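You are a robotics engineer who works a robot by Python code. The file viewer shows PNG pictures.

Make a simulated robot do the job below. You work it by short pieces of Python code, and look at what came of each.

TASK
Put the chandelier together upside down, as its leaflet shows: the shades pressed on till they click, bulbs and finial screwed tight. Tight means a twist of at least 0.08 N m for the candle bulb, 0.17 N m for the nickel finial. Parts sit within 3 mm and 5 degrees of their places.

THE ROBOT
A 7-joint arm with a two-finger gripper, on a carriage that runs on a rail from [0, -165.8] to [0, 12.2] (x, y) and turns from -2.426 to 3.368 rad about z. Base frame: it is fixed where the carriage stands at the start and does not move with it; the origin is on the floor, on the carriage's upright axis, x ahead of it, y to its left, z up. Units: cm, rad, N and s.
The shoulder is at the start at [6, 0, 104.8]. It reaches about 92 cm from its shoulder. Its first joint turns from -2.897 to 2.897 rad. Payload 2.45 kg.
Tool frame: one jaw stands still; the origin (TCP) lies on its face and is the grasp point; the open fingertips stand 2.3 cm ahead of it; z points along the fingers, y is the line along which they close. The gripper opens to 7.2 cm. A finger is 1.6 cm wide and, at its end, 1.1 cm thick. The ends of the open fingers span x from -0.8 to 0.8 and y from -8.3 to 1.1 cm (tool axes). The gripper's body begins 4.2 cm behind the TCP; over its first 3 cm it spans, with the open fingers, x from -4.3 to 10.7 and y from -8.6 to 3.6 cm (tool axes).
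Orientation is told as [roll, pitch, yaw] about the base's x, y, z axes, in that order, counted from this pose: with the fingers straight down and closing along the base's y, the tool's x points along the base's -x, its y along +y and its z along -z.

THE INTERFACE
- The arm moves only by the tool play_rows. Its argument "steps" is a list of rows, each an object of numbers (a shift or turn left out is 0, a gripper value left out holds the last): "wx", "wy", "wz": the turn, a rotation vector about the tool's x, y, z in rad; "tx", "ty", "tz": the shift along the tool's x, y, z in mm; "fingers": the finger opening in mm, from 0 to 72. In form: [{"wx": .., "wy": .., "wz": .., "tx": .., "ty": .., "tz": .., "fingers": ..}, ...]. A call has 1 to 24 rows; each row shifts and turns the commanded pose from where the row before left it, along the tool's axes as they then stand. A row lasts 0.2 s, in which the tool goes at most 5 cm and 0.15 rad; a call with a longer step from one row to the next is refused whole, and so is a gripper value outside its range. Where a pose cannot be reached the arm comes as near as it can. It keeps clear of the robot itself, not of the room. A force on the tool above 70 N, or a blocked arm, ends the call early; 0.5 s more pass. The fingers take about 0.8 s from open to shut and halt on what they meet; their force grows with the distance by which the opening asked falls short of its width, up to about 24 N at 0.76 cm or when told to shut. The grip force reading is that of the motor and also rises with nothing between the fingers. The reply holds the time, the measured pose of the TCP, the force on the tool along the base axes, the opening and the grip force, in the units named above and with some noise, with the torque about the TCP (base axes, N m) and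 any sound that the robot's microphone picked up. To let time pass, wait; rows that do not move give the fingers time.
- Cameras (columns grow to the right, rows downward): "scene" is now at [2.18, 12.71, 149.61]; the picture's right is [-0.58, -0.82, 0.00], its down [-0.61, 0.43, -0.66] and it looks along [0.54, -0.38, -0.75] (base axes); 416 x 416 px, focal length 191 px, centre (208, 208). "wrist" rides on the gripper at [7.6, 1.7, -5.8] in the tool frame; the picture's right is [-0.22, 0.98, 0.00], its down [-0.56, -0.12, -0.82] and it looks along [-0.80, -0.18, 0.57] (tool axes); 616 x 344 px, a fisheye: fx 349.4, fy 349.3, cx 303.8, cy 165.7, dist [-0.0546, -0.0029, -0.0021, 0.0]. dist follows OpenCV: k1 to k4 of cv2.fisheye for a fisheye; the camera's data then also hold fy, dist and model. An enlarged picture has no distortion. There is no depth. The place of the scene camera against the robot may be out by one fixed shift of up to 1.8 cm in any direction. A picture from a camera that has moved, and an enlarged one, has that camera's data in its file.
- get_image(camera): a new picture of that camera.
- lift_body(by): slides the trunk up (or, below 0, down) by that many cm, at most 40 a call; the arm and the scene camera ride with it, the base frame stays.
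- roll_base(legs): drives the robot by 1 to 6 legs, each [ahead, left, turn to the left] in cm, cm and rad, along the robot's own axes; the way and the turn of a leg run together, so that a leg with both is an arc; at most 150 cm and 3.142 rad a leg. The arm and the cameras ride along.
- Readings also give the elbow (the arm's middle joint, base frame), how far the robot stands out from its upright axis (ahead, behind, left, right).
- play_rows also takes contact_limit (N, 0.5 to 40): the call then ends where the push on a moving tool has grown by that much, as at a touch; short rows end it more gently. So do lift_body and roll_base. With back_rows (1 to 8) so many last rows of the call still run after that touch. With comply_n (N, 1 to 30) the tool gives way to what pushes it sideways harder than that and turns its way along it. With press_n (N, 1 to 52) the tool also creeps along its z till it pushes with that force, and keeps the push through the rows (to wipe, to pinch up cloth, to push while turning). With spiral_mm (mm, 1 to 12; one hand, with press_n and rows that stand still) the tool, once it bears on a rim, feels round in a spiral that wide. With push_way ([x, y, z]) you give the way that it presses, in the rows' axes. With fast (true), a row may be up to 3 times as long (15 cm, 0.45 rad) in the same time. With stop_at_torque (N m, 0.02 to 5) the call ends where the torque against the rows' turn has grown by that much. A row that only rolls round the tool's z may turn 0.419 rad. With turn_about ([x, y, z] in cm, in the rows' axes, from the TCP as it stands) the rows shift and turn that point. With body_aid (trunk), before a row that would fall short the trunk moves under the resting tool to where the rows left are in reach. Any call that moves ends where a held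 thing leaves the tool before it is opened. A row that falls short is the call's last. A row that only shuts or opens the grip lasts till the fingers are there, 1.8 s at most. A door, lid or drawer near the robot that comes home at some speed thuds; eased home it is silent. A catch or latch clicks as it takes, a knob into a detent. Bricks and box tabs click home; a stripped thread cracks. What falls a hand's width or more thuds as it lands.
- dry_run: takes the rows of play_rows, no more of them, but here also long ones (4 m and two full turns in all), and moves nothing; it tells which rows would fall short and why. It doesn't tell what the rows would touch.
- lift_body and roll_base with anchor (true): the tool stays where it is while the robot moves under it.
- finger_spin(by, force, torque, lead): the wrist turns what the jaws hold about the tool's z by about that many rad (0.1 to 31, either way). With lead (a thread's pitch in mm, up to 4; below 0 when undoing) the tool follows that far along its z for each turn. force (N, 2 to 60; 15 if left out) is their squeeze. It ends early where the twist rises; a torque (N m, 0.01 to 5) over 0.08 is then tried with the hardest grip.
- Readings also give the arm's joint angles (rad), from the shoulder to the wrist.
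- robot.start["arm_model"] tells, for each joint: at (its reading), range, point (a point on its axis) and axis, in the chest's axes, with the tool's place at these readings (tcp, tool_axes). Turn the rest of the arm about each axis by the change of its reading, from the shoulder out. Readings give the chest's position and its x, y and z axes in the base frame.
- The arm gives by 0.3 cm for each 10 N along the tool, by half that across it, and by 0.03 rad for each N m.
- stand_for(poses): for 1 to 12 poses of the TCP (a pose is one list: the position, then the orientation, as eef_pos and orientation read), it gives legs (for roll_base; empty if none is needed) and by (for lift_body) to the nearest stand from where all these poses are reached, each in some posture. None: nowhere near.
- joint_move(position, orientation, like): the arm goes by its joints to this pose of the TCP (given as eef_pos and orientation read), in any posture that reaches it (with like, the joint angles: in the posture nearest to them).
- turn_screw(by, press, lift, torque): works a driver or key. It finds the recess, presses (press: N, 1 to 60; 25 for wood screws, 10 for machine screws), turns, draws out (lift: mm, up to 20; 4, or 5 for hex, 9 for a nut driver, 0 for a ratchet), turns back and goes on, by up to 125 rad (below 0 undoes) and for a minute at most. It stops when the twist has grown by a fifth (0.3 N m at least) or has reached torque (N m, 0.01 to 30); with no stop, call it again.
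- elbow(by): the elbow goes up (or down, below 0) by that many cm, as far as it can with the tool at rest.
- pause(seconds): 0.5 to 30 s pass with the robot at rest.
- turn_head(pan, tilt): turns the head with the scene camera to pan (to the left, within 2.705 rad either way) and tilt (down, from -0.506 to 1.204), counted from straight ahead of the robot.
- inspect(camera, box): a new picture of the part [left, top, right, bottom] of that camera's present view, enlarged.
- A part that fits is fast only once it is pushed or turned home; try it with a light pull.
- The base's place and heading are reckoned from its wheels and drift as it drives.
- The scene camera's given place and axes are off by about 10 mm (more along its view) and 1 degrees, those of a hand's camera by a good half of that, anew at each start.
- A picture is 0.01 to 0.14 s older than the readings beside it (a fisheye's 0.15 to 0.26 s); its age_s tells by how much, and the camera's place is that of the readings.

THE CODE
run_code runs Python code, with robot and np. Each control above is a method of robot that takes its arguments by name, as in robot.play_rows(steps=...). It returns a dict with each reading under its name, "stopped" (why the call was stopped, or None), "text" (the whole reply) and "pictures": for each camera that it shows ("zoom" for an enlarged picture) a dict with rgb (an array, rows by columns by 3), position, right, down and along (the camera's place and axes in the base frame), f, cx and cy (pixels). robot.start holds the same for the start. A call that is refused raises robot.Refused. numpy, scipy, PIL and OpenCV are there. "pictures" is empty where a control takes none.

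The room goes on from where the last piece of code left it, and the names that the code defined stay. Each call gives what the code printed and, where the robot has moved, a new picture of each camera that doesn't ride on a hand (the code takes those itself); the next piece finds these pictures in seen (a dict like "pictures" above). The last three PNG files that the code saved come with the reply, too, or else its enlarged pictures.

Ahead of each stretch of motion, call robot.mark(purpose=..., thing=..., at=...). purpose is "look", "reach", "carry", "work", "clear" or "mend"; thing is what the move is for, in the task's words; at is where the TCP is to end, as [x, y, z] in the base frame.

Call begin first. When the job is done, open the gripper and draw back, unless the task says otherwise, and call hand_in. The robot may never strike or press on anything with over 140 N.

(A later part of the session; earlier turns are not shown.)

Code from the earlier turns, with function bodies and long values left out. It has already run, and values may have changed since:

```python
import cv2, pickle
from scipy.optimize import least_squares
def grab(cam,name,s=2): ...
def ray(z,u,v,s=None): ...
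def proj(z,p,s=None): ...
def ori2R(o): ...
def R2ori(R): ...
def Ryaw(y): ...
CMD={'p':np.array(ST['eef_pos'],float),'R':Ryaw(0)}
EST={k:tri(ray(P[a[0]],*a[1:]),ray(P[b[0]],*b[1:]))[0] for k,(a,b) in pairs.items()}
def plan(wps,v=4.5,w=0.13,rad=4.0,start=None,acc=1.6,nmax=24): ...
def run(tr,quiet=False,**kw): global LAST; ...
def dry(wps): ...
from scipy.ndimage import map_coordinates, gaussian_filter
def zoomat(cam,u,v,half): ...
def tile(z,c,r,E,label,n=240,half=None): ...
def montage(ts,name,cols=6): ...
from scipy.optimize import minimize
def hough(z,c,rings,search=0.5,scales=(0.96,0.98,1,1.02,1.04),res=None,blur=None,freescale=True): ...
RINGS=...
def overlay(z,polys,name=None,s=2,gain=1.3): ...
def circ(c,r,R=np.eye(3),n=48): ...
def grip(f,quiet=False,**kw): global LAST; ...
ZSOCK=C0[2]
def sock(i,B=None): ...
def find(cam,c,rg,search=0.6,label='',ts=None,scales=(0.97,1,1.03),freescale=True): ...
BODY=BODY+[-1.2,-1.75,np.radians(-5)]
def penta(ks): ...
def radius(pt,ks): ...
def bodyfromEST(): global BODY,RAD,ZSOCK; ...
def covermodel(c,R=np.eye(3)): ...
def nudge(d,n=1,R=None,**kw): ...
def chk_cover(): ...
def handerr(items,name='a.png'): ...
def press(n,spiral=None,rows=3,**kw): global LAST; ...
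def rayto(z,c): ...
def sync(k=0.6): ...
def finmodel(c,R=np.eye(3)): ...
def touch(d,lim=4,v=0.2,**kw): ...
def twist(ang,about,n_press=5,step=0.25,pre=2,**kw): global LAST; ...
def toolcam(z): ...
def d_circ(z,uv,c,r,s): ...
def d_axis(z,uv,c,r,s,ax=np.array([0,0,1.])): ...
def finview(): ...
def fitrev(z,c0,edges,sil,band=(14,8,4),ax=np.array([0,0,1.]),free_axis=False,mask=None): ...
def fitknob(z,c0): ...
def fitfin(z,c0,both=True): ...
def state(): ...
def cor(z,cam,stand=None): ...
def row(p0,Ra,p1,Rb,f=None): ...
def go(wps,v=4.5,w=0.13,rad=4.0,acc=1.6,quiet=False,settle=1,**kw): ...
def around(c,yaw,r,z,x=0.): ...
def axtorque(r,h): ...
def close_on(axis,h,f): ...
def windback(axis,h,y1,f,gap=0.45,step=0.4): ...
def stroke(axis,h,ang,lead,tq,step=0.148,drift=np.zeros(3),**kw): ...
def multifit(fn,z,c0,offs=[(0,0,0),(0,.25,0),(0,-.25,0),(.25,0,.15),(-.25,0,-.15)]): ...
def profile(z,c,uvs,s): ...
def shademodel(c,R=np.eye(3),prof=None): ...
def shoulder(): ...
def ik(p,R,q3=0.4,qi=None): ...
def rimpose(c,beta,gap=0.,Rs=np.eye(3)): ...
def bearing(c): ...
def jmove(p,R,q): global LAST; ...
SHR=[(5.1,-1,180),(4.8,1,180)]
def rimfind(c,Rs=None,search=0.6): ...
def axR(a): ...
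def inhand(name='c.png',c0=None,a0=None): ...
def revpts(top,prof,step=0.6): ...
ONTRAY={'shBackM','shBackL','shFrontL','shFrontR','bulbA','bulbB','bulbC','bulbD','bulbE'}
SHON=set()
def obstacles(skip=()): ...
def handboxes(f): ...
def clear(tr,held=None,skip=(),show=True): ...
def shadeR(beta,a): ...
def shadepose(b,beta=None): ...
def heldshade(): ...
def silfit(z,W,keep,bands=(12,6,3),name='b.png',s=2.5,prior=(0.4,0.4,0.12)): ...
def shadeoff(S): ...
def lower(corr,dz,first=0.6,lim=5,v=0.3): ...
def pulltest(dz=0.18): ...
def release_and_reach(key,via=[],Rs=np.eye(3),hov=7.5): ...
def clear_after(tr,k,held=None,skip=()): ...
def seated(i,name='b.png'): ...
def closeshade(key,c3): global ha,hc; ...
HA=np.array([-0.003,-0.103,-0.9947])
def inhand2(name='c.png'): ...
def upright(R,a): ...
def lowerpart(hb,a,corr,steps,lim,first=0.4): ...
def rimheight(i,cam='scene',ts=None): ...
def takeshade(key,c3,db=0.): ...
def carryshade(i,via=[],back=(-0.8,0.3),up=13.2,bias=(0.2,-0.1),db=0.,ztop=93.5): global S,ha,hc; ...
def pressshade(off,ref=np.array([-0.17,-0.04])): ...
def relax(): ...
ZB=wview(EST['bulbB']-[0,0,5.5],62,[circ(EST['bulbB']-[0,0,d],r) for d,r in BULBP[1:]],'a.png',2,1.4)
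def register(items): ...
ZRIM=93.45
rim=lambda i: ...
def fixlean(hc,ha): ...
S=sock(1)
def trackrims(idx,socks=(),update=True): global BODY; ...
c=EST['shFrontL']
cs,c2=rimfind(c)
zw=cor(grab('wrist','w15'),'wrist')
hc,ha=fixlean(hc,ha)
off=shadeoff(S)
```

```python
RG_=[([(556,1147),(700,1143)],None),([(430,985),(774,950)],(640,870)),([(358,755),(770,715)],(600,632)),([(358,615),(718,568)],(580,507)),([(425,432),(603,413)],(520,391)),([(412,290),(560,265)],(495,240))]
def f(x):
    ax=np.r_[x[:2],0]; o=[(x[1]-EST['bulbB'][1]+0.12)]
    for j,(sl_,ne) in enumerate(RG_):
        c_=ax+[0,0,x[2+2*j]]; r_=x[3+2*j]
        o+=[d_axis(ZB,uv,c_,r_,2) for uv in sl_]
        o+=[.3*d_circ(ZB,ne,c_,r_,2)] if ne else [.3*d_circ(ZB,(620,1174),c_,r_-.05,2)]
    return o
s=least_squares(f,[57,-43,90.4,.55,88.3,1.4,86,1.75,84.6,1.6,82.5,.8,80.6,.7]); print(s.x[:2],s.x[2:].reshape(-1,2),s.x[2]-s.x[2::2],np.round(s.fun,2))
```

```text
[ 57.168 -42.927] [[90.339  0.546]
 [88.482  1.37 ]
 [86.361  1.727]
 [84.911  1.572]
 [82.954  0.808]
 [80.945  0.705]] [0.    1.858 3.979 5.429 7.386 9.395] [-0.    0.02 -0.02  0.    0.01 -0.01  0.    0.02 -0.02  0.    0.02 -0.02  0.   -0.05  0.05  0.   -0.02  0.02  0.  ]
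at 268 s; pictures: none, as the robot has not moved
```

```python
BP=[(0,0.546),(1.87,1.37),(4.0,1.735),(5.45,1.575),(7.4,0.81)]
BULBP=[(0,0)]+BP+[(7.4,.7),(9.7,.7)]; ZBULB=ZSOCK+7.7
for k in 'ABCDE': EST['bulb'+k][2]-=0.1
BTIP=np.array([-0.1,-1.86,-3.1])   # bulb's tip in the hand when gripped
def bulbpose(tip,yaw,gap=0.): R=Ryaw(yaw); return np.array(tip)-R@(BTIP-[0,gap,0]),R
def bulbmodel(c,R=np.eye(3)): return [circ(c-R[:,2]*d,r,R,40) for d,r in BP+[(9.4,.705)]]
def fitbulb(z,c0,free=False,ax=np.array([0,0,-1.]),held=False):
    sil=[]
    for j,((d0,r0),(d1,r1)) in enumerate(zip(BP[:-1],BP[1:])):
        for sd in(1,-1):
            if held and sd==1 and j in(1,2): continue
            a,b=.1,.9; sil.append((-(d0+(d1-d0)*a),r0+(r1-r0)*a,-(d0+(d1-d0)*b),r0+(r1-r0)*b,sd))
    sil+=[(-8.0,.69,-9.3,.69,1),(-8.0,.69,-9.3,.69,-1)]
    return fitrev(z,c0,[(-9.4,.705,-50,50),(-7.4,.81,-50,50),(-1.87,1.37,-40,40),(-4.0,1.735,-40,40)],sil,band=(10,6,3),ax=ax,free_axis=free)
def bulbview(): return toolcam(cor(zoomat('wrist',240,140,140),'wrist'))
SHON.add(0); sync(0.7)
key='bulbA'; g,Rg=bulbpose(EST[key],2.0,0.8); p=CMD['p'].copy(); R=CMD['R']; a=p+R[:,1]*0.6; CMD['f']=17.
wp=[(a-R[:,2]*5,R,17),(a-R[:,2]*8,R,17),(g+[1,0,12],Rg,51),(g+[0,0,6.5],Rg,51),(g,Rg,51)]
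tr=[(a,R,None)]+plan(wp,rad=[0,2.5,3,1],acc=1.0,start=(a,R))
if dry(wp) and clear_after(tr,4)>0.5:
    CMD['f']=0.
    robot.mark(purpose='clear',thing='shade',at=wp[1][0].tolist())
    r=grip(17,True); print('open',r['grip_width'],r.get('heard'))
    robot.mark(purpose='reach',thing='candle bulb',at=g.tolist())
    r=run(tr+[tr[-1]])
    zt=bulbview(); x,Pn,q=multifit(fitbulb,zt,BTIP-[0,.8,0]); print(x,q); overlay(zt,[Pn],'c.png',1.8,1.3)
    trackrims(range(5))
```

```text
every row is in reach
clear [('mov-bulbA', 0.71), ('fix-bulbA', 0.83), ('body-bulbA', 1.1), ('box-bulbA', 1.76), ('box-shade4', 2.49), ('cam-bulbA', 2.71)]
open 1.7 None
stopped: None | time_s=272.3 ft_force=[0.6, 0.2, 0.0] ft_torque=[0.01, 0.01, 0.01] grip_width=5.03 finger_force=0.1 joint angles=[0.541, 1.025, 0.476, 1.384, -0.81, 1.021, -2.182] elbow=[38.52, -36.3, 123.23] | trunk [-53.2, 5.8] base [-0.13, -19.26, 0.004]
    joints allow a turn about the tool's z of : [6.283, -0.873]
   tcp [ 65.244 -35.952  86.543] ori [ 0.009 -0.008  2.005] | cmd [ 65.049 -36.193  86.51 ] [0. 0. 2.]
[ 0.163 -2.662 -3.249] 0.5989583333333334
body [62.787 -8.283] -23.13 change [ 0.021 -0.001] 0.02 used [0, 1, 2, 3, 4] res [-0.05  0.01 -0.02 -0.02  0.01 -0.07  0.05  0.03  0.01  0.03]
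at 272 s; pictures: scene, c.png
```

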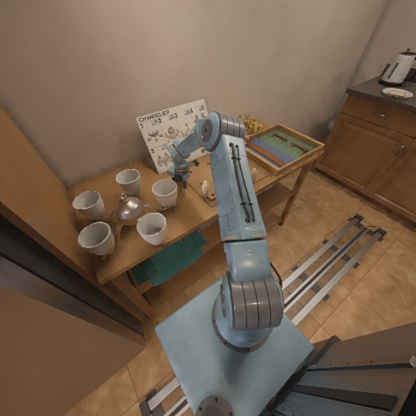

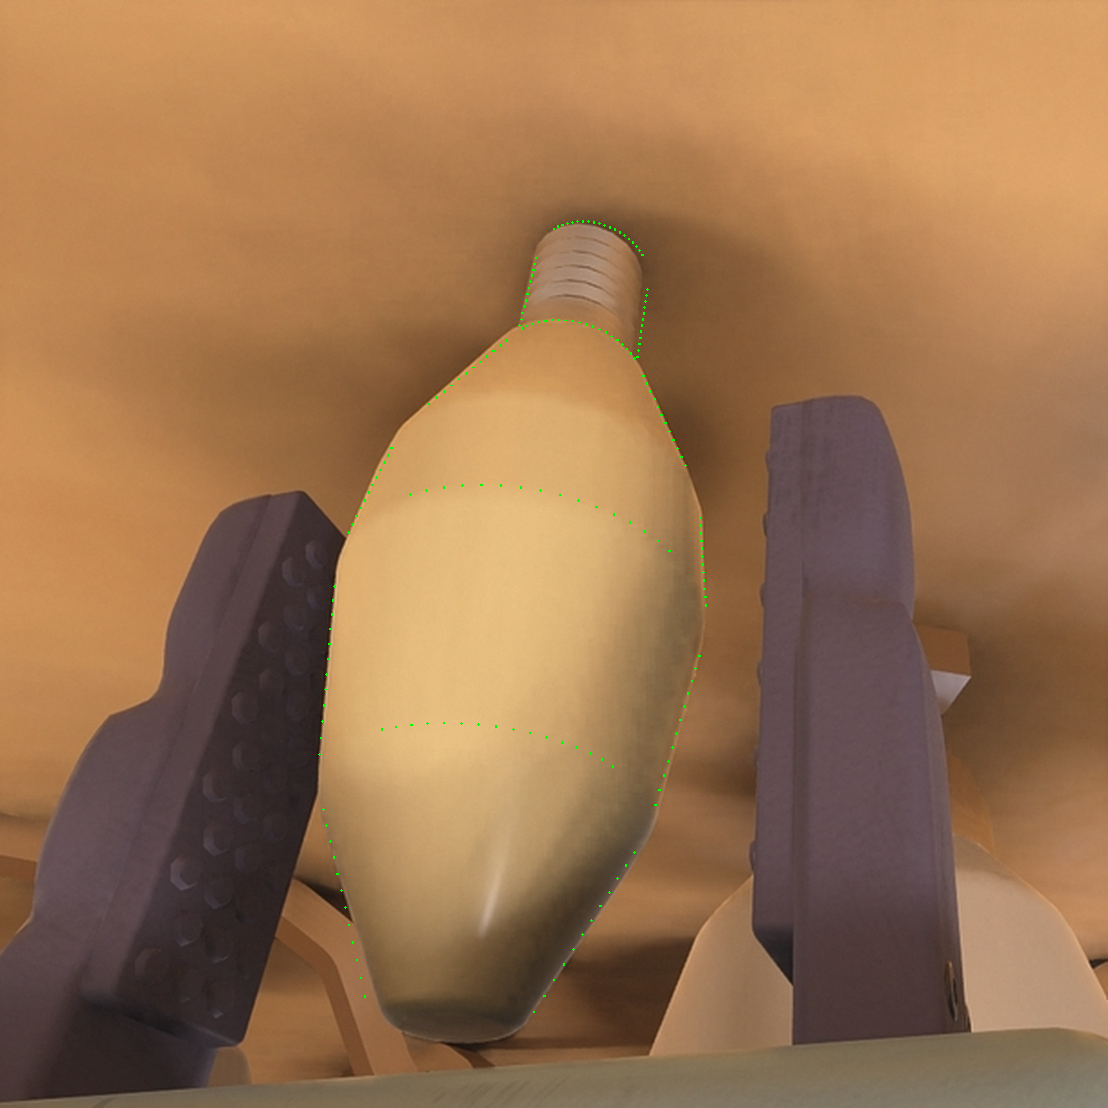

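```python
def closebulb(gap0=0.8,f=29.0):
    global bt,ba
    p,R=state(); up=R.T@[0,0,1.]; zt=bulbview()
    x,Pn,q=multifit(lambda z,c0:fitbulb(z,c0,ax=up),zt,BTIP-[0,gap0,0]); print('bulb at',x,round(q,2)); overlay(zt,[Pn],'a.png',1.2,1.3)
    if q<0.4 or np.abs(x-BTIP+[0,gap0,0]).max()>0.7: return False
    CMD['p'],CMD['R']=p,R; Rn=Ryaw(R2ori(R)[2]); tip=p+R@x; t=tip-Rn@(BTIP-[0,0.06,0]); t[2]=0.5*t[2]+0.5*p[2]
    r=run([(p+(t-p)*.7,Rn,None),(t,Rn,None),(t,Rn,None),(t,Rn,f)],quiet=True); print(r['ft_force'],r['grip_width'],r['finger_force'],r['stopped'],r.get('heard'))
    heldbulb(); return 3.1<r['grip_width']<3.7
def heldbulb(name='c.png'):
    global bt,ba
    zt=bulbview(); x,Pn,q=multifit(lambda z,c0:fitbulb(z,c0,True,held=True),zt,BTIP); bt=x[:3]; ba=np.r_[x[3:],-1]; ba/=np.linalg.norm(ba)
    print('held tip',bt,'axis',ba,'base',bt-ba*9.6,'q %.2f'%q,'world axis',state()[1]@ba)
    if name: overlay(zt,[Pn],name,1.8,1.3)
    return q
print(closebulb())
```

```text
bulb at [-0.089 -2.687 -3.028] 0.64
[-0.1, -0.4, -0.4] 3.28 12.4 None None
held tip [-0.069 -2.142 -2.873] axis [ 0.005 -0.021 -1.   ] base [-0.119 -1.943  6.725] q 0.63 world axis [0.021 0.008 1.   ]
True
at 274 s; pictures: scene, a.png, c.png
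```

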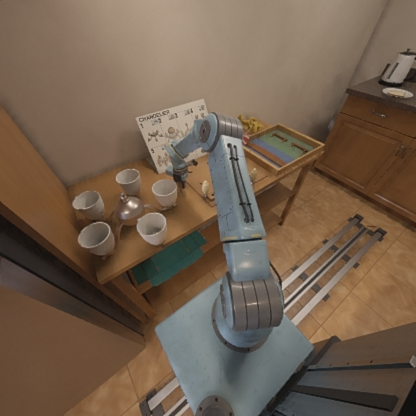

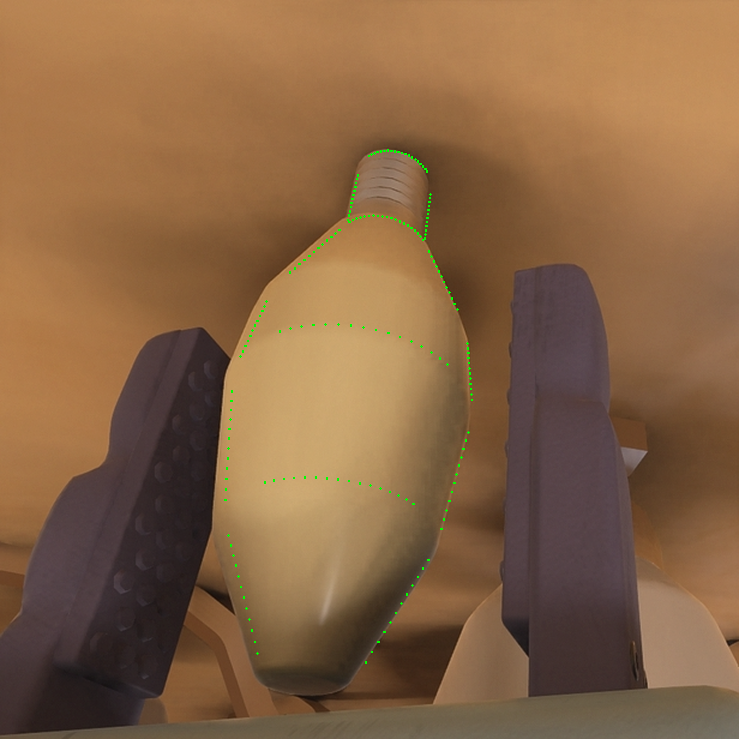

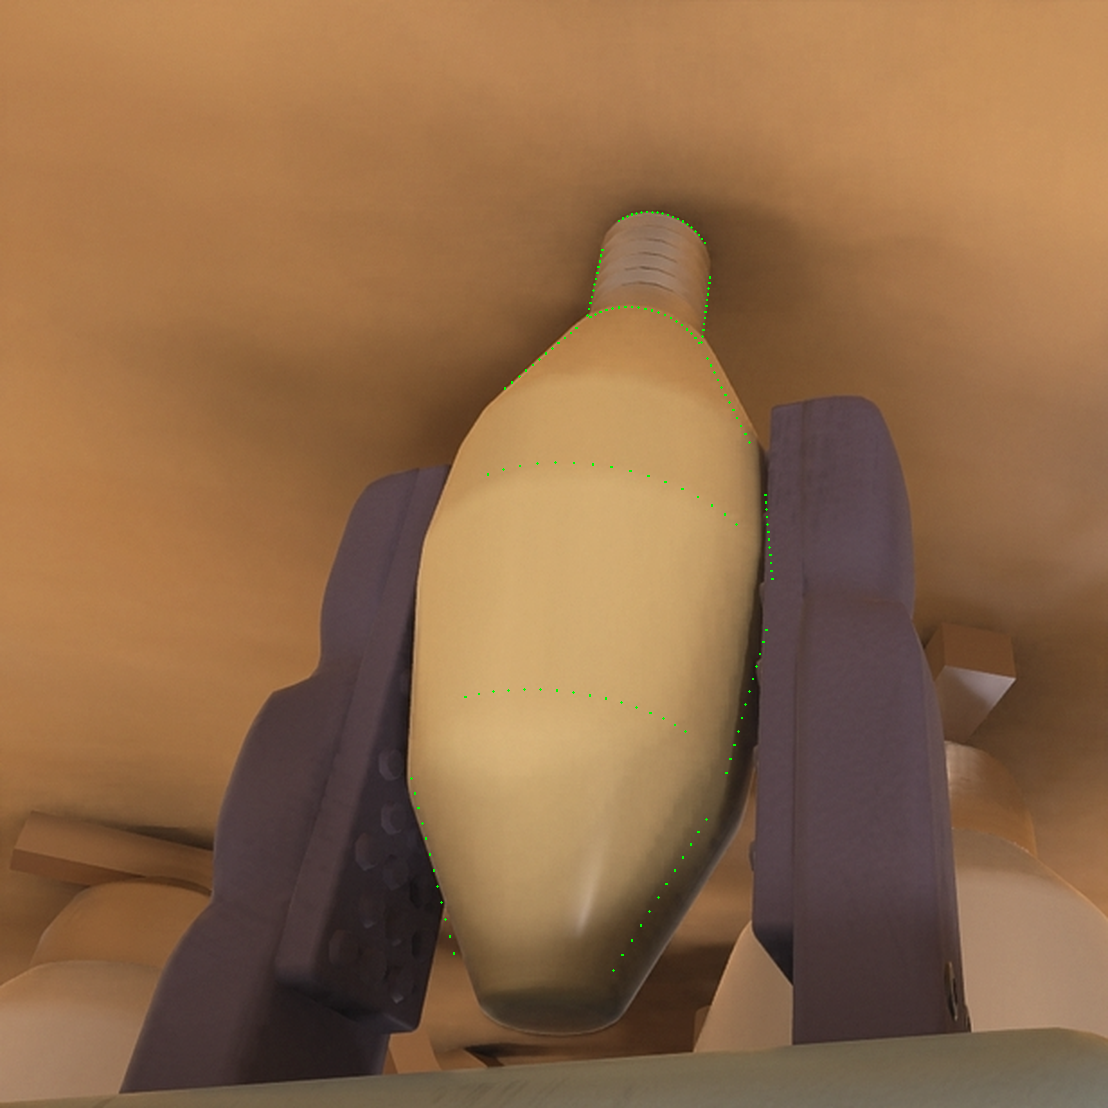

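```python
up=ori2R([0.009,-0.008,2.005]).T@[0,0,1.]; Ru=axR(up)
RG_=[([(381,1020),(528,1022)],(450,1042)),([(318,790),(655,820)],None),([(338,560),(705,625)],None),([(400,428),(698,500)],None),([(520,328),(636,355)],(560,320)),([(535,255),(643,272)],(585,224))]
def f(x):
    o=[(x[3+2*2+1]-1.73)*5,x[3]*5]
    for j,(sl_,ne) in enumerate(RG_):
        c_=x[:3]-up*x[3+2*j]; r_=x[4+2*j]
        for uv in sl_+([ne] if ne else []):
            oo,d=ray(zt,*uv,1.8); X=oo+d*((c_-oo)@up)/(d@up); o.append(np.linalg.norm(X-c_)-r_)
        o.append(0.15*(x[3+2*j]-[0,1.87,4.0,5.45,7.4,9.4][j])); o.append(0.4*(r_-[.546,1.37,1.73,1.575,.81,.705][j]))
    return o
s=least_squares(f,[0,-2.66,-3.2,0,.546,1.87,1.37,4,1.73,5.45,1.575,7.4,.81,9.4,.705]); print(s.x[:3],s.x[3:].reshape(-1,2),np.round(s.fun,2))
BPF=s.x[3:].reshape(-1,2).copy(); BPF[0,0]=0
def bulbcontour(z,c,a):
    v=z['position']-c; h=v@a; e1=v-h*a; D=np.linalg.norm(e1); e1/=D; e2=np.cross(a,e1); X=[];T=[];C=[]
    segs=[(BPF[j],BPF[j+1],10) for j in range(4)]+[((BPF[4,0]+.55,BPF[5,1]-.01),(BPF[5,0],BPF[5,1]-.01),8)]
    for (d0,r0),(d1,r1),n in segs:
        k=-(r1-r0)/(d1-d0); ct=np.clip((r0+k*(h+d0))/D,-1,1); t=np.linspace(.08,.92,n)[:,None]
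        for sd in(1,-1):
            e=ct*e1+sd*np.sqrt(1-ct*ct)*e2; X.append(c-a*(d0+t*(d1-d0))+(r0+t*(r1-r0))*e); T.append(np.tile(a+k*e,(n,1)))
    for (d,r),a0,a1,n in((BPF[0],110,250,10),(BPF[4],-60,60,10),(BPF[5],-80,80,14)):
        t=np.radians(np.linspace(a0,a1,n))[:,None]; X.append(c-a*d+r*(np.cos(t)*e1+np.sin(t)*e2)); T.append(-np.sin(t)*e1+np.cos(t)*e2)
    return np.vstack(X),np.vstack(T)
def fitbulb2(z,c0,a0=np.array([0,0,-1.]),sig=(.25,.25,.25,.03,.03),name='c.png',N=400):
    L=gaussian_filter(np.log(z['rgb'].astype(float)+8),(.8,.8,0)); M=np.stack([L.mean(2),3*(L[...,1]-L[...,0]),2*(L[...,2]-L[...,1])],-1).astype(np.float32); sig=np.array(sig)
    def pose(x): a=a0+np.r_[x[3:],0]; a=a/np.linalg.norm(a); return c0-a0*4+x[:3]+a*4,a
    def score(x,w):
        X,T=bulbcontour(z,*pose(x)); U=proj(z,X,1); t=proj(z,X+T*.01,1)-U; Nn=t[:,::-1]*[1,-1]/np.linalg.norm(t,axis=1)[:,None]
        Q=(np.stack([U-Nn*w,U+Nn*w])-.5).astype(np.float32); V=cv2.remap(M,Q[...,0],Q[...,1],cv2.INTER_LINEAR,borderMode=cv2.BORDER_REPLICATE)
        return np.tanh(np.linalg.norm(V[0]-V[1],axis=1)/(0.12+0.03*w)).mean()-0.002*np.sum((x/sig)**2)
    rng=np.random.default_rng(1); Xs=rng.normal(size=(N,5))*sig*.8; sc=[score(x,6) for x in Xs]; best=None
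    for x in Xs[np.argsort(sc)[-3:]]:
        for w in(5,1.5):
            o=minimize(lambda y:-score(y,w),x,method='Nelder-Mead',options=dict(initial_simplex=x+np.vstack([np.zeros(5),np.diag(sig*(.4 if w>2 else .15))]),xatol=2e-3,fatol=2e-4,maxfev=300)); x=o.x
        if best is None or o.fun<best.fun: best=o
    c_,a=pose(best.x)
    if name: overlay(z,[bulbcontour(z,c_,a)[0]],name,1.6,1.3)
    return c_,a,-best.fun
import time; t0=time.time()
print(fitbulb2(zt,BTIP-[0,.8,0],name='a.png'),up)
def heldbulb(name='c.png'):
    global bt,ba
    bt,ba,q=fitbulb2(bulbview(),BTIP,name=name); print('held tip',bt,'axis',ba,'base',bt-ba*9.6,'q %.2f'%q,'world axis',state()[1]@ba); return q
heldbulb(); print(time.time()-t0)
```

```text
[ 0.086 -2.639 -3.193] [[0.    0.547]
 [1.775 1.387]
 [3.974 1.73 ]
 [5.489 1.582]
 [7.352 0.851]
 [9.38  0.674]] [ 0.    0.    0.   -0.   -0.    0.    0.    0.01 -0.   -0.01  0.01  0.02 -0.02 -0.    0.    0.01 -0.01  0.01  0.   -0.02  0.04 -0.01 -0.01  0.02
 -0.01  0.01 -0.   -0.   -0.01]
(array([ 0.176, -2.598, -3.213]), array([ 0.003,  0.014, -1.   ]), np.float64(0.9149258606799028)) [-0.008  0.009 -1.   ]
held tip [-0.02  -2.108 -2.807] axis [ 0.01 -0.02 -1.  ] base [-0.116 -1.916  6.791] q 0.83 world axis [0.022 0.003 1.   ]
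3.2983295917510986
at 274 s; pictures: a.png, c.png
```

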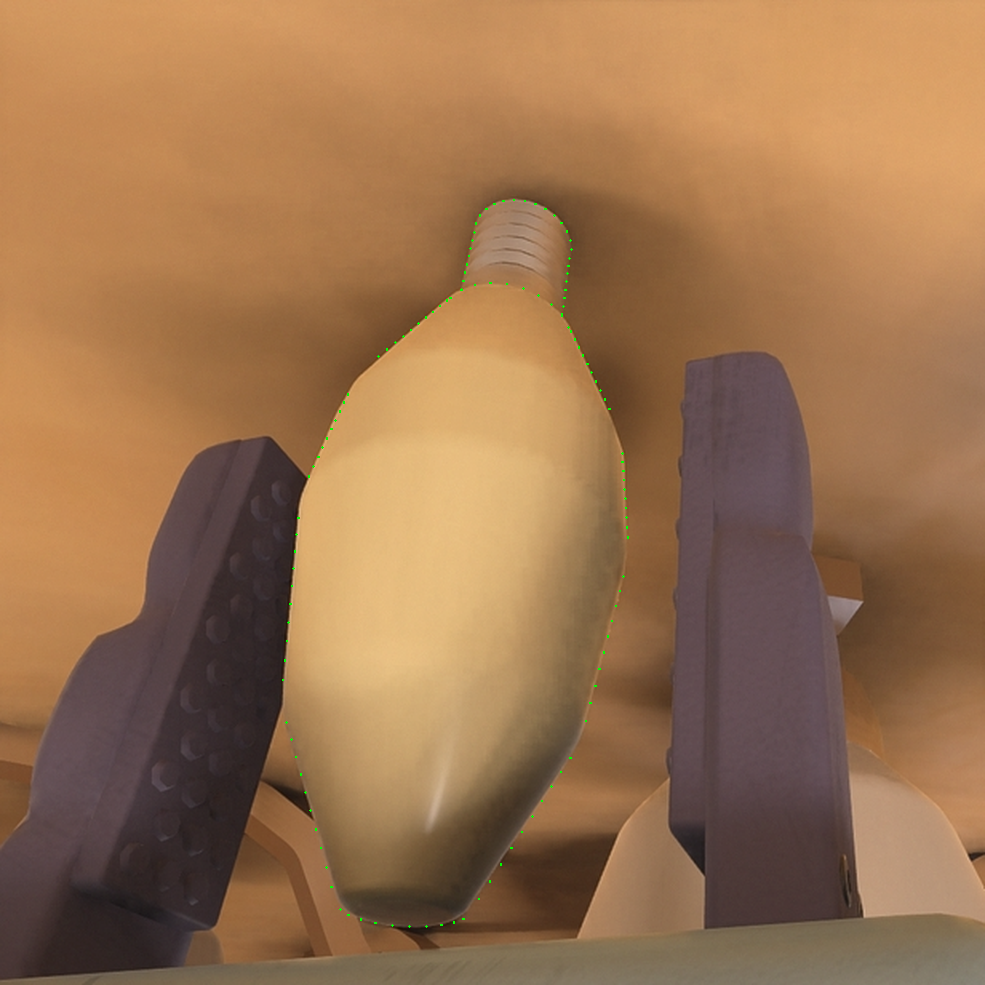

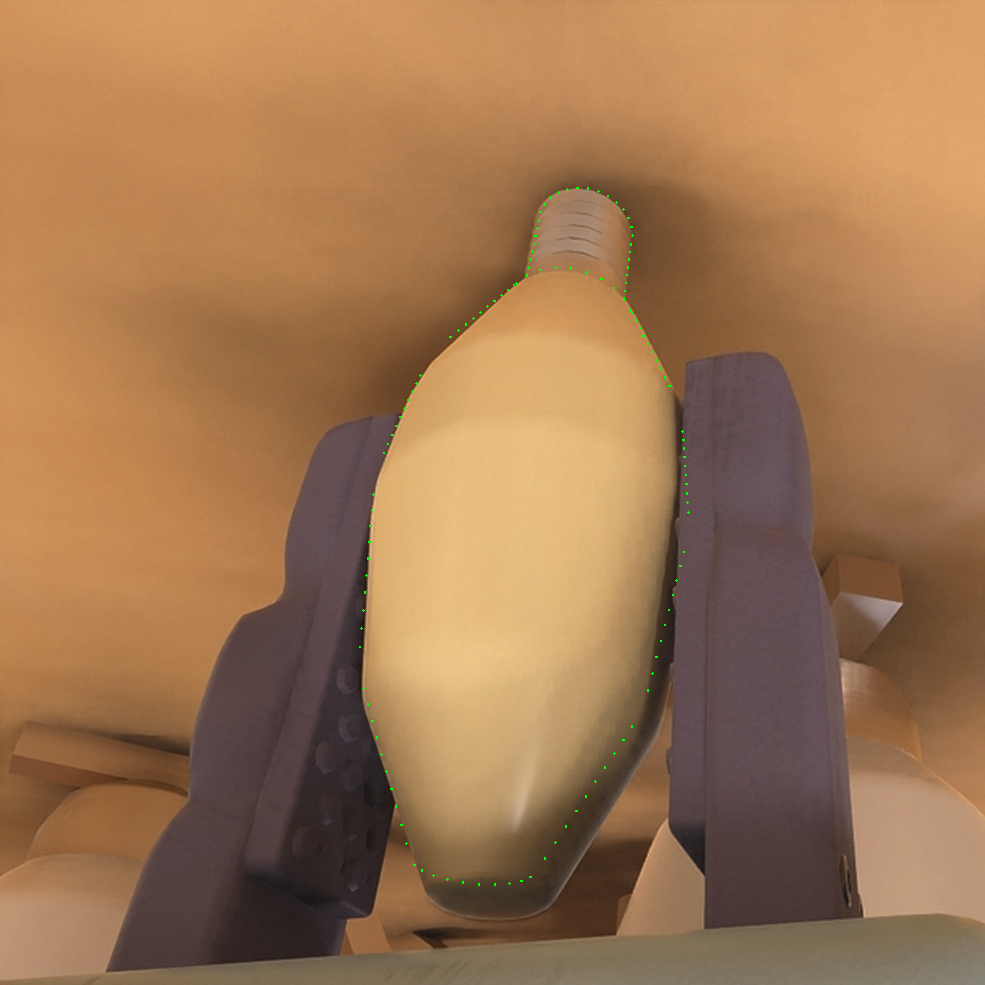

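```python
from scipy.ndimage import maximum_filter, median_filter
def edgemaps(z):
    L=np.log(z['rgb'].astype(np.float32)+15); M=np.stack([L.mean(2),2.5*(L[...,1]-L[...,0]),1.5*(L[...,2]-L[...,1])],-1)
    g=lambda s,o:gaussian_filter(M,(s,s,0),order=o)
    gx=g(1.1,(0,1,0))-g(3.5,(0,1,0)); gy=g(1.1,(1,0,0))-g(3.5,(1,0,0)); out=[]
    for th in np.arange(8)*np.pi/8: out.append(np.tanh(np.maximum(np.linalg.norm(gx*np.cos(th)+gy*np.sin(th),axis=2)-0.004,0)/0.018))
    E=np.array(out); return [gaussian_filter(maximum_filter(E,(1,7,7)),(0,4,4)),gaussian_filter(E,(0,1.3,1.3))]
def fitbulb2(z,c0,a0=np.array([0,0,-1.]),sig=(.25,.25,.25,.03,.03),name='c.png',N=500,held=False,top=False):
    EM=edgemaps(z); sig=np.array(sig); wt=np.ones(130); wt[96:106]=2.5; wt[:20]=1.5
    if held: wt[20:30]=0.3; wt[40:50]=0
    if top: wt[60:96]=0; wt[106:]=0
    def pose(x): a=a0+np.r_[x[3:],0]; a=a/np.linalg.norm(a); return c0-a0*4+x[:3]+a*4,a
    def score(x,k):
        X,T=bulbcontour(z,*pose(x)); U=proj(z,X,1); t=proj(z,X+T*.01,1)-U; o=np.round(np.arctan2(-t[:,0],t[:,1])/(np.pi/8))%8
        return (wt*map_coordinates(EM[k],[o,U[:,1]-.5,U[:,0]-.5],order=1)).sum()/wt.sum()-0.002*np.sum((x/sig)**2)
    rng=np.random.default_rng(1); Xs=rng.normal(size=(N,5))*sig*.8; sc=[score(x,0) for x in Xs]; best=None
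    for x in Xs[np.argsort(sc)[-4:]]:
        for k in(0,1):
            o=minimize(lambda y:-score(y,k),x,method='Nelder-Mead',options=dict(initial_simplex=x+np.vstack([np.zeros(5),np.diag(sig*(.4,.12)[k])]),xatol=2e-3,fatol=2e-4,maxfev=300)); x=o.x
        if best is None or o.fun<best.fun: best=o
    c_,a=pose(best.x)
    if name: overlay(z,[bulbcontour(z,c_,a)[0]],name,1.4,1.3)
    return c_,a,-best.fun
print(fitbulb2(zt,BTIP-[0,.8,0],name='a.png'),up)
def heldbulb(name='c.png'):
    global bt,ba
    bt,ba,q=fitbulb2(bulbview(),BTIP,sig=(.25,.1,.25,.03,.03),name=name,held=True); print('held tip',bt,'axis',ba,'base',bt-ba*9.6,'q %.2f'%q,'world axis',state()[1]@ba); return q
heldbulb()
```

```text
(array([ 0.143, -2.629, -3.184]), array([-0.002,  0.012, -1.   ]), np.float64(0.8814546225370173)) [-0.008  0.009 -1.   ]
held tip [-0.037 -1.927 -3.134] axis [-0.02 -0.01 -1.  ] base [ 0.154 -1.829  6.463] q 0.84 world axis [0.001 0.026 1.   ]
at 274 s; pictures: a.png, c.png
```

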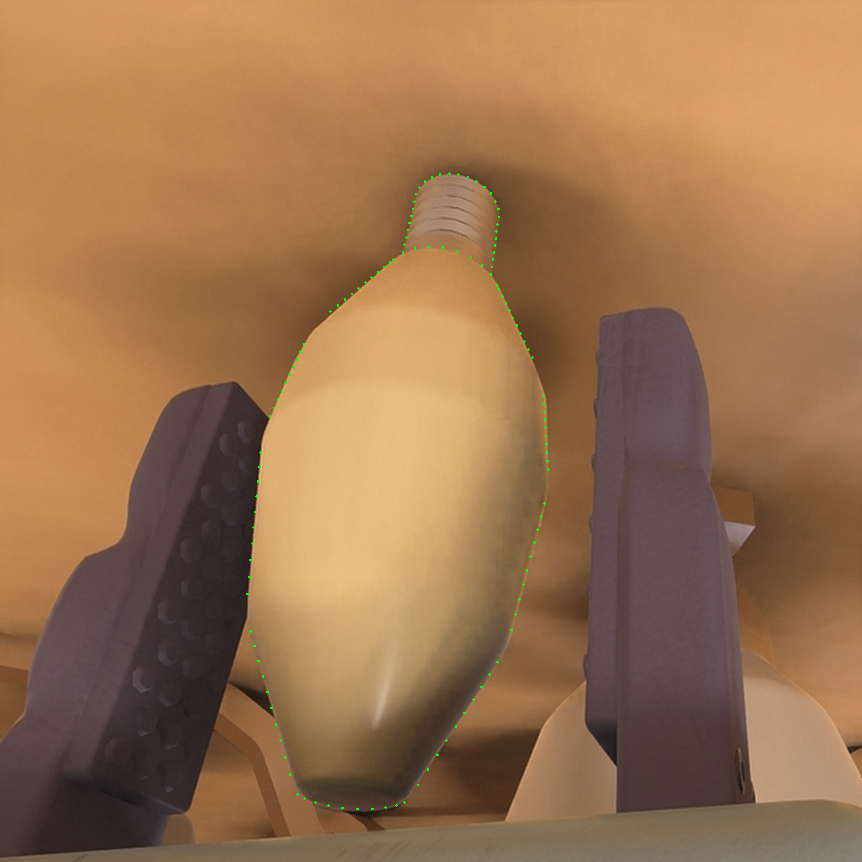

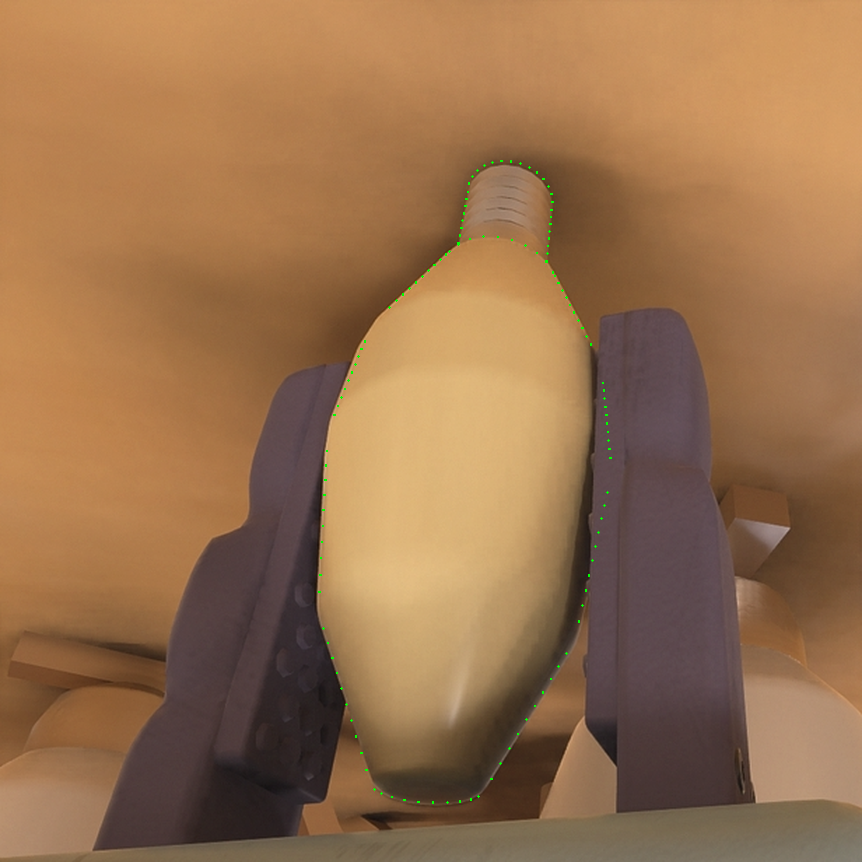

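```python
ONTRAY.discard('bulbA')
BB=np.array([0.0,-1.87,6.5])
def basepose(b,yaw): R=Ryaw(yaw); return np.array(b,float)-R@BB,R
def heldbulbpts(): return BTIP+revpts([0,0,0],BULBP,0.7)*[1,1,-1]
def socketview(i,name='c.png'):
    p,R=state(); ts=[]; S=sock(i)
    z=cor(zoomat('wrist',262,40,40),'wrist'); c_,s,q=hough(z,S,[(1.19,0,180),(0.88,0,180)],0.6,scales=(1,),freescale=False); ts.append(tile(z,c_,1.19,None,'q%.2f'%q,300,2))
    zf=cor(robot.get_image(camera='wrist')['pictures']['wrist'],'wrist'); zf['s']=1
    cr,sr,qr=hough(zf,rim(i),[(5.17,0,180),(4.87,0,180)],0.6); cr2=zf['position']+(cr-zf['position'])/sr; ts.append(tile(zf,cr,5.17*sr,None,'q%.2f'%qr,300,6.2)); montage(ts,'a.png')
    b=p+R@(bt-ba*9.6); print('socket seen-known',c_-S,round(q,2),'rim',cr-rim(i),cr2-rim(i),round(qr,2),'| base-socket',b-c_)
    overlay(z,[circ(c_,1.19),circ(p+R@(bt-ba*9.38),.674,axR(R@ba)),circ(np.r_[c_[:2],b[2]+.22],.674,n=24)],name,1.5,1.6); return b-c_,q
def carrybulb(i,yaw,via=[],zt_=95.6):
    global S
    S=sock(i); sync(0.5); p0=CMD['p'].copy(); R=CMD['R']
    wp=[(p0+[0,0,3],R),(np.r_[p0[:2],zt_+6.5],R)]+[basepose(v,y) for v,y in via]+[basepose([S[0],S[1],zt_],yaw),basepose(S+[0,0,0.9],yaw)]
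    tr=plan(wp,rad=[1,3]+[6]*len(via)+[3],acc=1.0)
    if not(dry(wp) and clear_after(tr,2,heldbulbpts(),skip=['sock%d'%i])>0.8): return None
    robot.mark(purpose='carry',thing='candle bulb into its socket',at=basepose(S-[0,0,1],yaw)[0].tolist())
    r=run(tr+[tr[-1]]); heldbulb('b.png'); return socketview(i)
res=carrybulb(4,2.1)
```

```text
every row is in reach
clear [('fix-shade4', 1.09), ('mov-shade4', 1.8), ('held-shade4', 1.97), ('box-shade4', 3.5), ('body-shade4', 4.8), ('cam-shade4', 4.8)]
stopped: None | time_s=276.7 ft_force=[0.3, -1.0, -0.1] ft_torque=[-0.02, -0.01, 0.0] grip_width=3.28 finger_force=11.4 joint angles=[0.464, 0.763, 0.524, 1.703, -0.752, 0.948, -2.054] elbow=[34.22, -30.82, 131.92] | trunk [-53.2, 5.8] base [-0.13, -19.26, 0.004]
    joints allow a turn about the tool's z of : [6.283, -1.047]
   tcp [ 59.736 -25.922  94.085] ori [0.002 0.003 2.099] | cmd [ 59.696 -25.683  94.13 ] [0.  0.  2.1]
held tip [-0.023 -1.915 -3.129] axis [-0.015 -0.007 -1.   ] base [ 0.118 -1.851  6.47 ] q 0.86 world axis [-0.002  0.02   1.   ]
socket seen-known [ 0.097 -0.274  0.   ] 0.5 rim [ 0.116 -0.449  0.   ] [ 0.098 -0.084 -0.282] 0.83 | base-socket [-0.011 -0.101  0.882]
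at 277 s; pictures: scene, b.png, a.png, c.png
```

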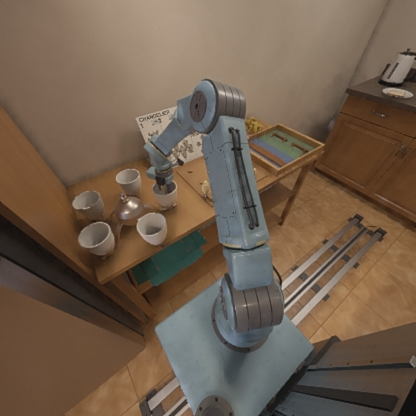

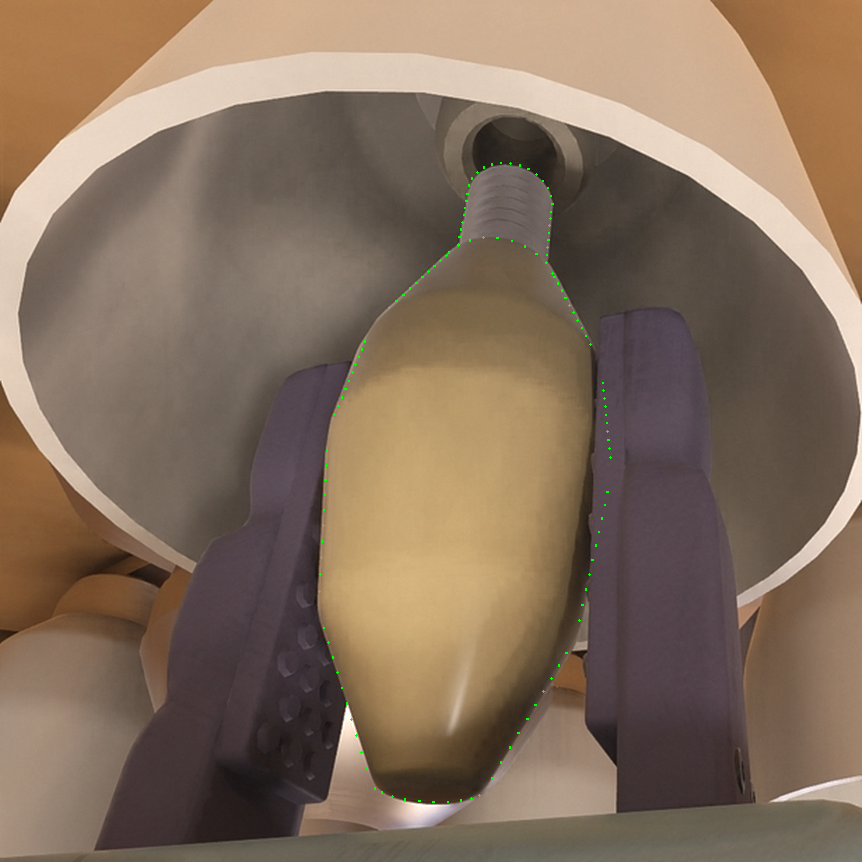

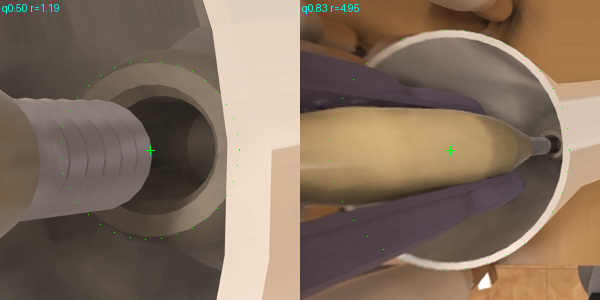

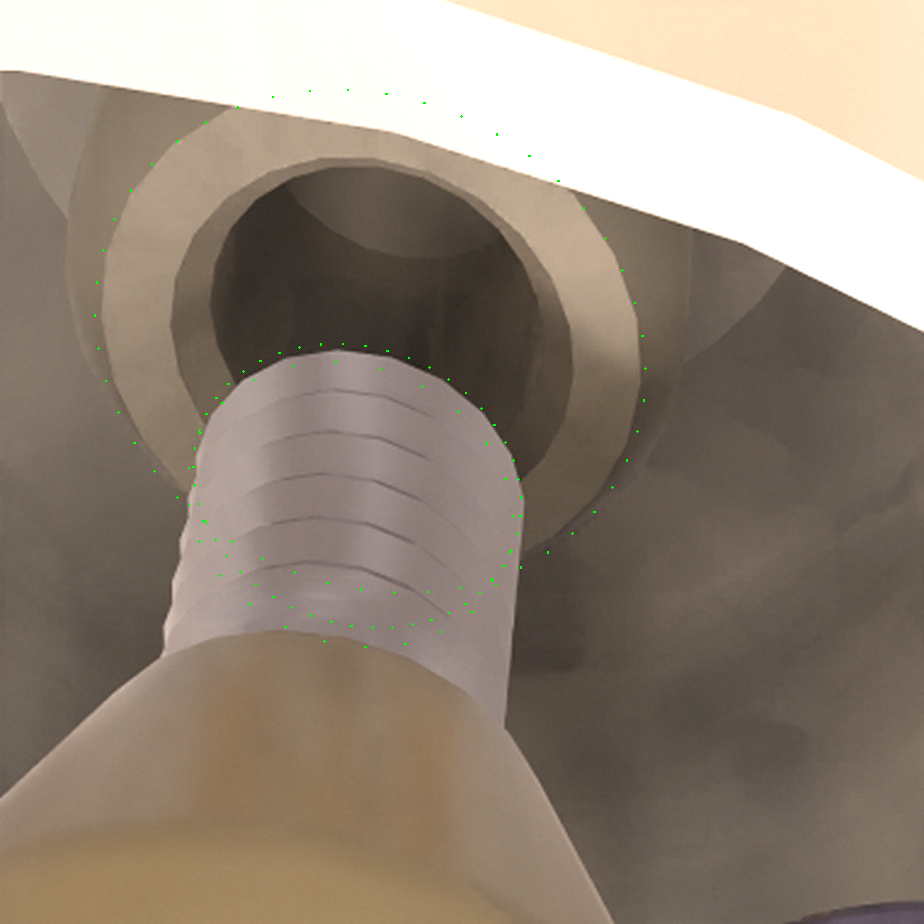

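```python
def rimoff(i,name=None):
    zf=cor(robot.get_image(camera='wrist')['pictures']['wrist'],'wrist'); zf['s']=1
    cr,sr,qr=hough(zf,rim(i)-[0,0,.2],[(5.17,0,180),(4.87,0,180)],0.6); cr2=zf['position']+(cr-zf['position'])/sr
    if name: overlay(zf,[circ(cr2,5.17,n=72)],name,2,1.2)
    return cr2,qr
def insertbulb(corr):
    a=np.array([0,0,-1.])*.5+ba*.5; sync(0.5)
    r=lowerpart(BB,a/np.linalg.norm(a),corr,[0.25]*12,4,first=0.3); return r
r=insertbulb(np.array([0.0,0.2]))
heldbulb('b.png'); cr,qr=rimoff(4,'a.png'); p,R=state(); print('tip-rim',p+R@bt-cr,qr,'base',p+R@(bt-ba*9.6)-cr+[0,0,ZRIM-ZSOCK])
```

```text
stopped: stopped in row 10: the force on the tool changed by as much as was asked; the commanded pose now lies on the row's line, as far along as the tool got | time_s=279.3 ft_force=[-0.5, 0.6, 0.6] ft_torque=[0.03, -0.02, -0.02] grip_width=3.28 finger_force=11.3 joint angles=[0.473, 0.799, 0.536, 1.714, -0.775, 0.909, -2.014] elbow=[35.04, -31.75, 130.72] | trunk [-53.2, 5.8] base [-0.13, -19.26, 0.004]
    joints allow a turn about the tool's z of : [6.283, -1.222]
    stopped in row 10 : the force on the tool changed by as much as was asked; the commanded pose now lies on the row's line, as far along as the tool got
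   tcp [ 59.713 -25.698  92.199] ori [-0.003 -0.007  2.099] | cmd [ 59.722 -25.666  90.799] [-0.003 -0.007  2.099]
held tip [ 0.191 -1.786 -3.136] axis [ 0.07   0.059 -0.996] base [-0.483 -2.351  6.424] q 0.63 world axis [-0.014 -0.098  0.995]
tip-rim [-0.125 -0.248  1.879] 0.6024262459959063 base [ 0.009  0.693 -0.954]
at 279 s; pictures: scene, b.png, a.png
```

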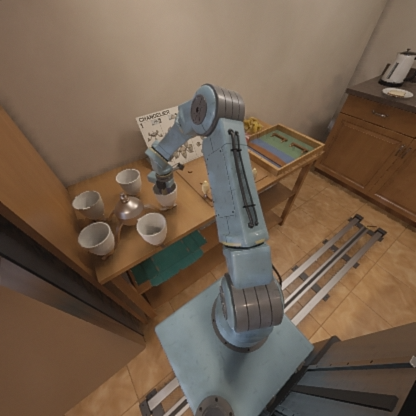

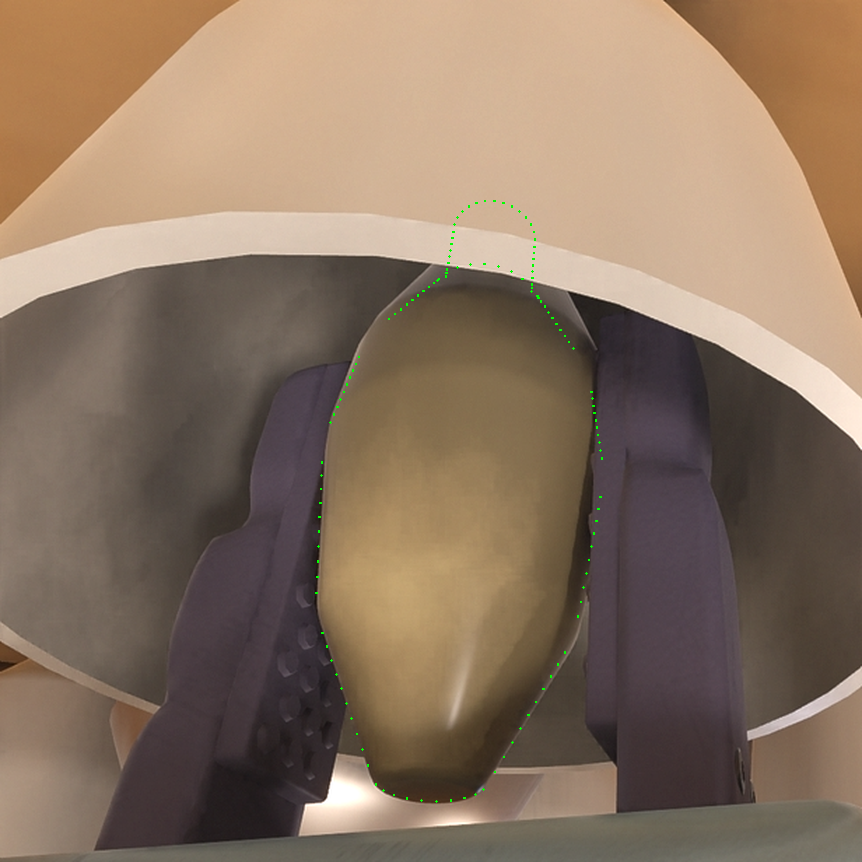

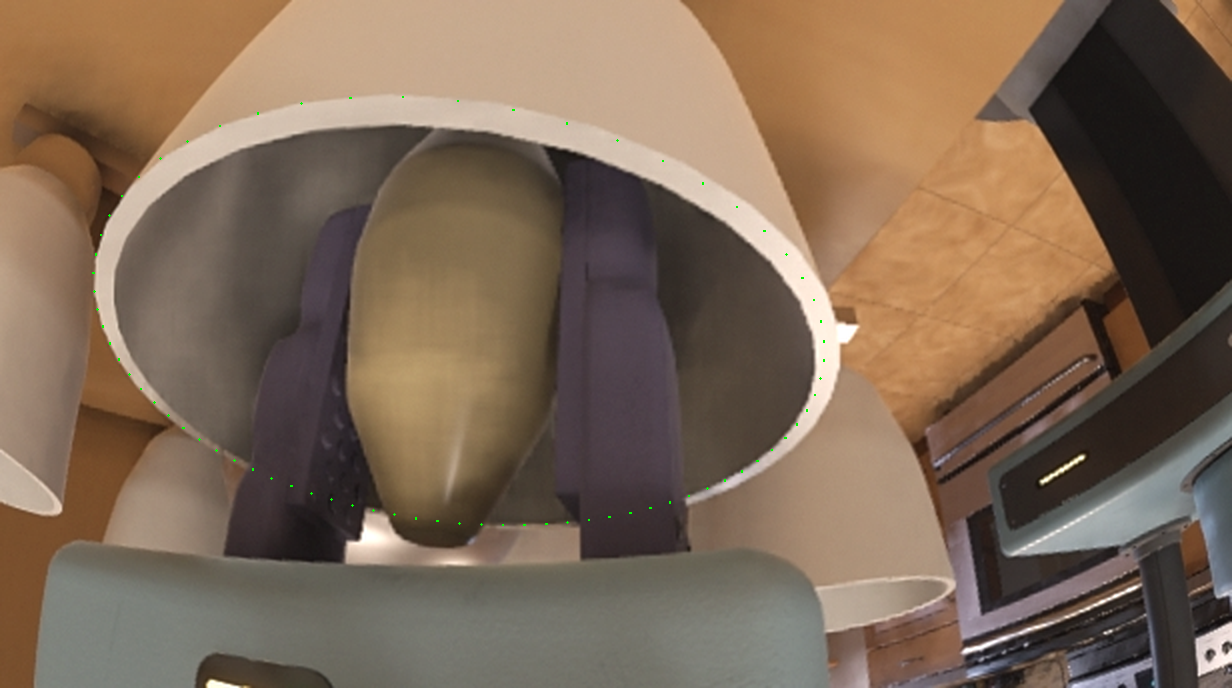

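```python
def rimfit(i,name=None):
    z=toolcam(cor(robot.get_image(camera='wrist')['pictures']['wrist'],'wrist')); z['s']=1; p,R=state(); c0=R.T@(rim(i)-[0,0,.2]-p); Ra=axR(R.T@[0,0,1.])
    B=gaussian_filter(np.log(z['rgb'][...,2].astype(float)+12),.6); ring=circ([0,0,0],1,Ra,90)
    def score(x,w):
        s=0
        for r_,sg in((5.17,1),(4.87,-1)):
            U=proj(z,c0+x+r_*ring,1); T=np.roll(U,1,0)-np.roll(U,-1,0); N=T[:,::-1]*[1,-1]; N/=np.linalg.norm(N,axis=1)[:,None]; N*=np.sign(((U-U.mean(0))*N).sum(1).mean())*sg
            Q=np.stack([U-N*w,U+N*w]); V=map_coordinates(B,[Q[...,1]-.5,Q[...,0]-.5],order=1,mode='nearest'); s+=np.tanh((V[0]-V[1])/.2).mean()/2
        return s-0.003*np.sum((x/.4)**2)
    Xs=np.random.default_rng(0).normal(size=(500,3))*.25; sc=[score(x,2.5) for x in Xs]; best=None
    for x in Xs[np.argsort(sc)[-3:]]:
        for w in(2.5,1):
            o=minimize(lambda y:-score(y,w),x,method='Nelder-Mead',options=dict(initial_simplex=x+np.vstack([np.zeros(3),np.eye(3)*.04*w]),xatol=3e-3,fatol=2e-4)); x=o.x
        if best is None or o.fun<best.fun: best=o
    c_=c0+best.x
    if name: overlay(z,[circ(c_,5.17,Ra,72),circ(c_,4.87,Ra,72)],name,2,1.2)
    return c_,-best.fun
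def bulbstate(i,names=('a.png','b.png'),held=True):
    cr,qr=rimfit(i,names[0]); up=state()[1].T@[0,0,1.]
    t,a,q=fitbulb2(bulbview(),np.r_[cr[:2],-3.15],a0=up,sig=(.12,.12,.25,.008,.008),name=names[1],N=200,held=held,top=True)
    print('  rim',cr,'q %.2f'%qr,'| tip',t,'q %.2f'%q,'tip over rim %.2f'%(cr[2]-t[2]),'off',(t-cr)[:2]); return cr,t,qr,q
cr,t,qr,q=bulbstate(4)
HB=np.array([0.0,-1.88,0]); AXIS=CMD['p']+CMD['R']@HB
robot.mark(purpose='work',thing='candle bulb: screw it tight',at=(CMD['p']-[0,0,1]).tolist())
r,AXIS=stroke(AXIS,HB,2.7,0.1,0.16,press_n=3)
print(r['joint angles']); cr,t,qr,q=bulbstate(4,('c.png','b.png'))
```

```text
rim [ 0.1   -1.838 -1.38 ] q 0.66 | tip [-0.017 -1.893 -3.105] q 0.88 tip over rim 1.72 off [-0.117 -0.055]
stroke 2.70 None F [2.1, 1.5, 3.1] T [0.03, 0.03, -0.02] axis twist -0.029 w 3.28 11.2 axis err [-0.029  0.006 -0.208] t 285.9 []
[-0.007, 0.782, -0.131, 1.613, -0.094, 0.878, 0.192]
  rim [ 0.131 -1.816 -1.534] q 0.52 | tip [-0.055 -1.895 -3.15 ] q 0.83 tip over rim 1.62 off [-0.185 -0.079]
at 286 s; pictures: scene, a.png, c.png, b.png
```

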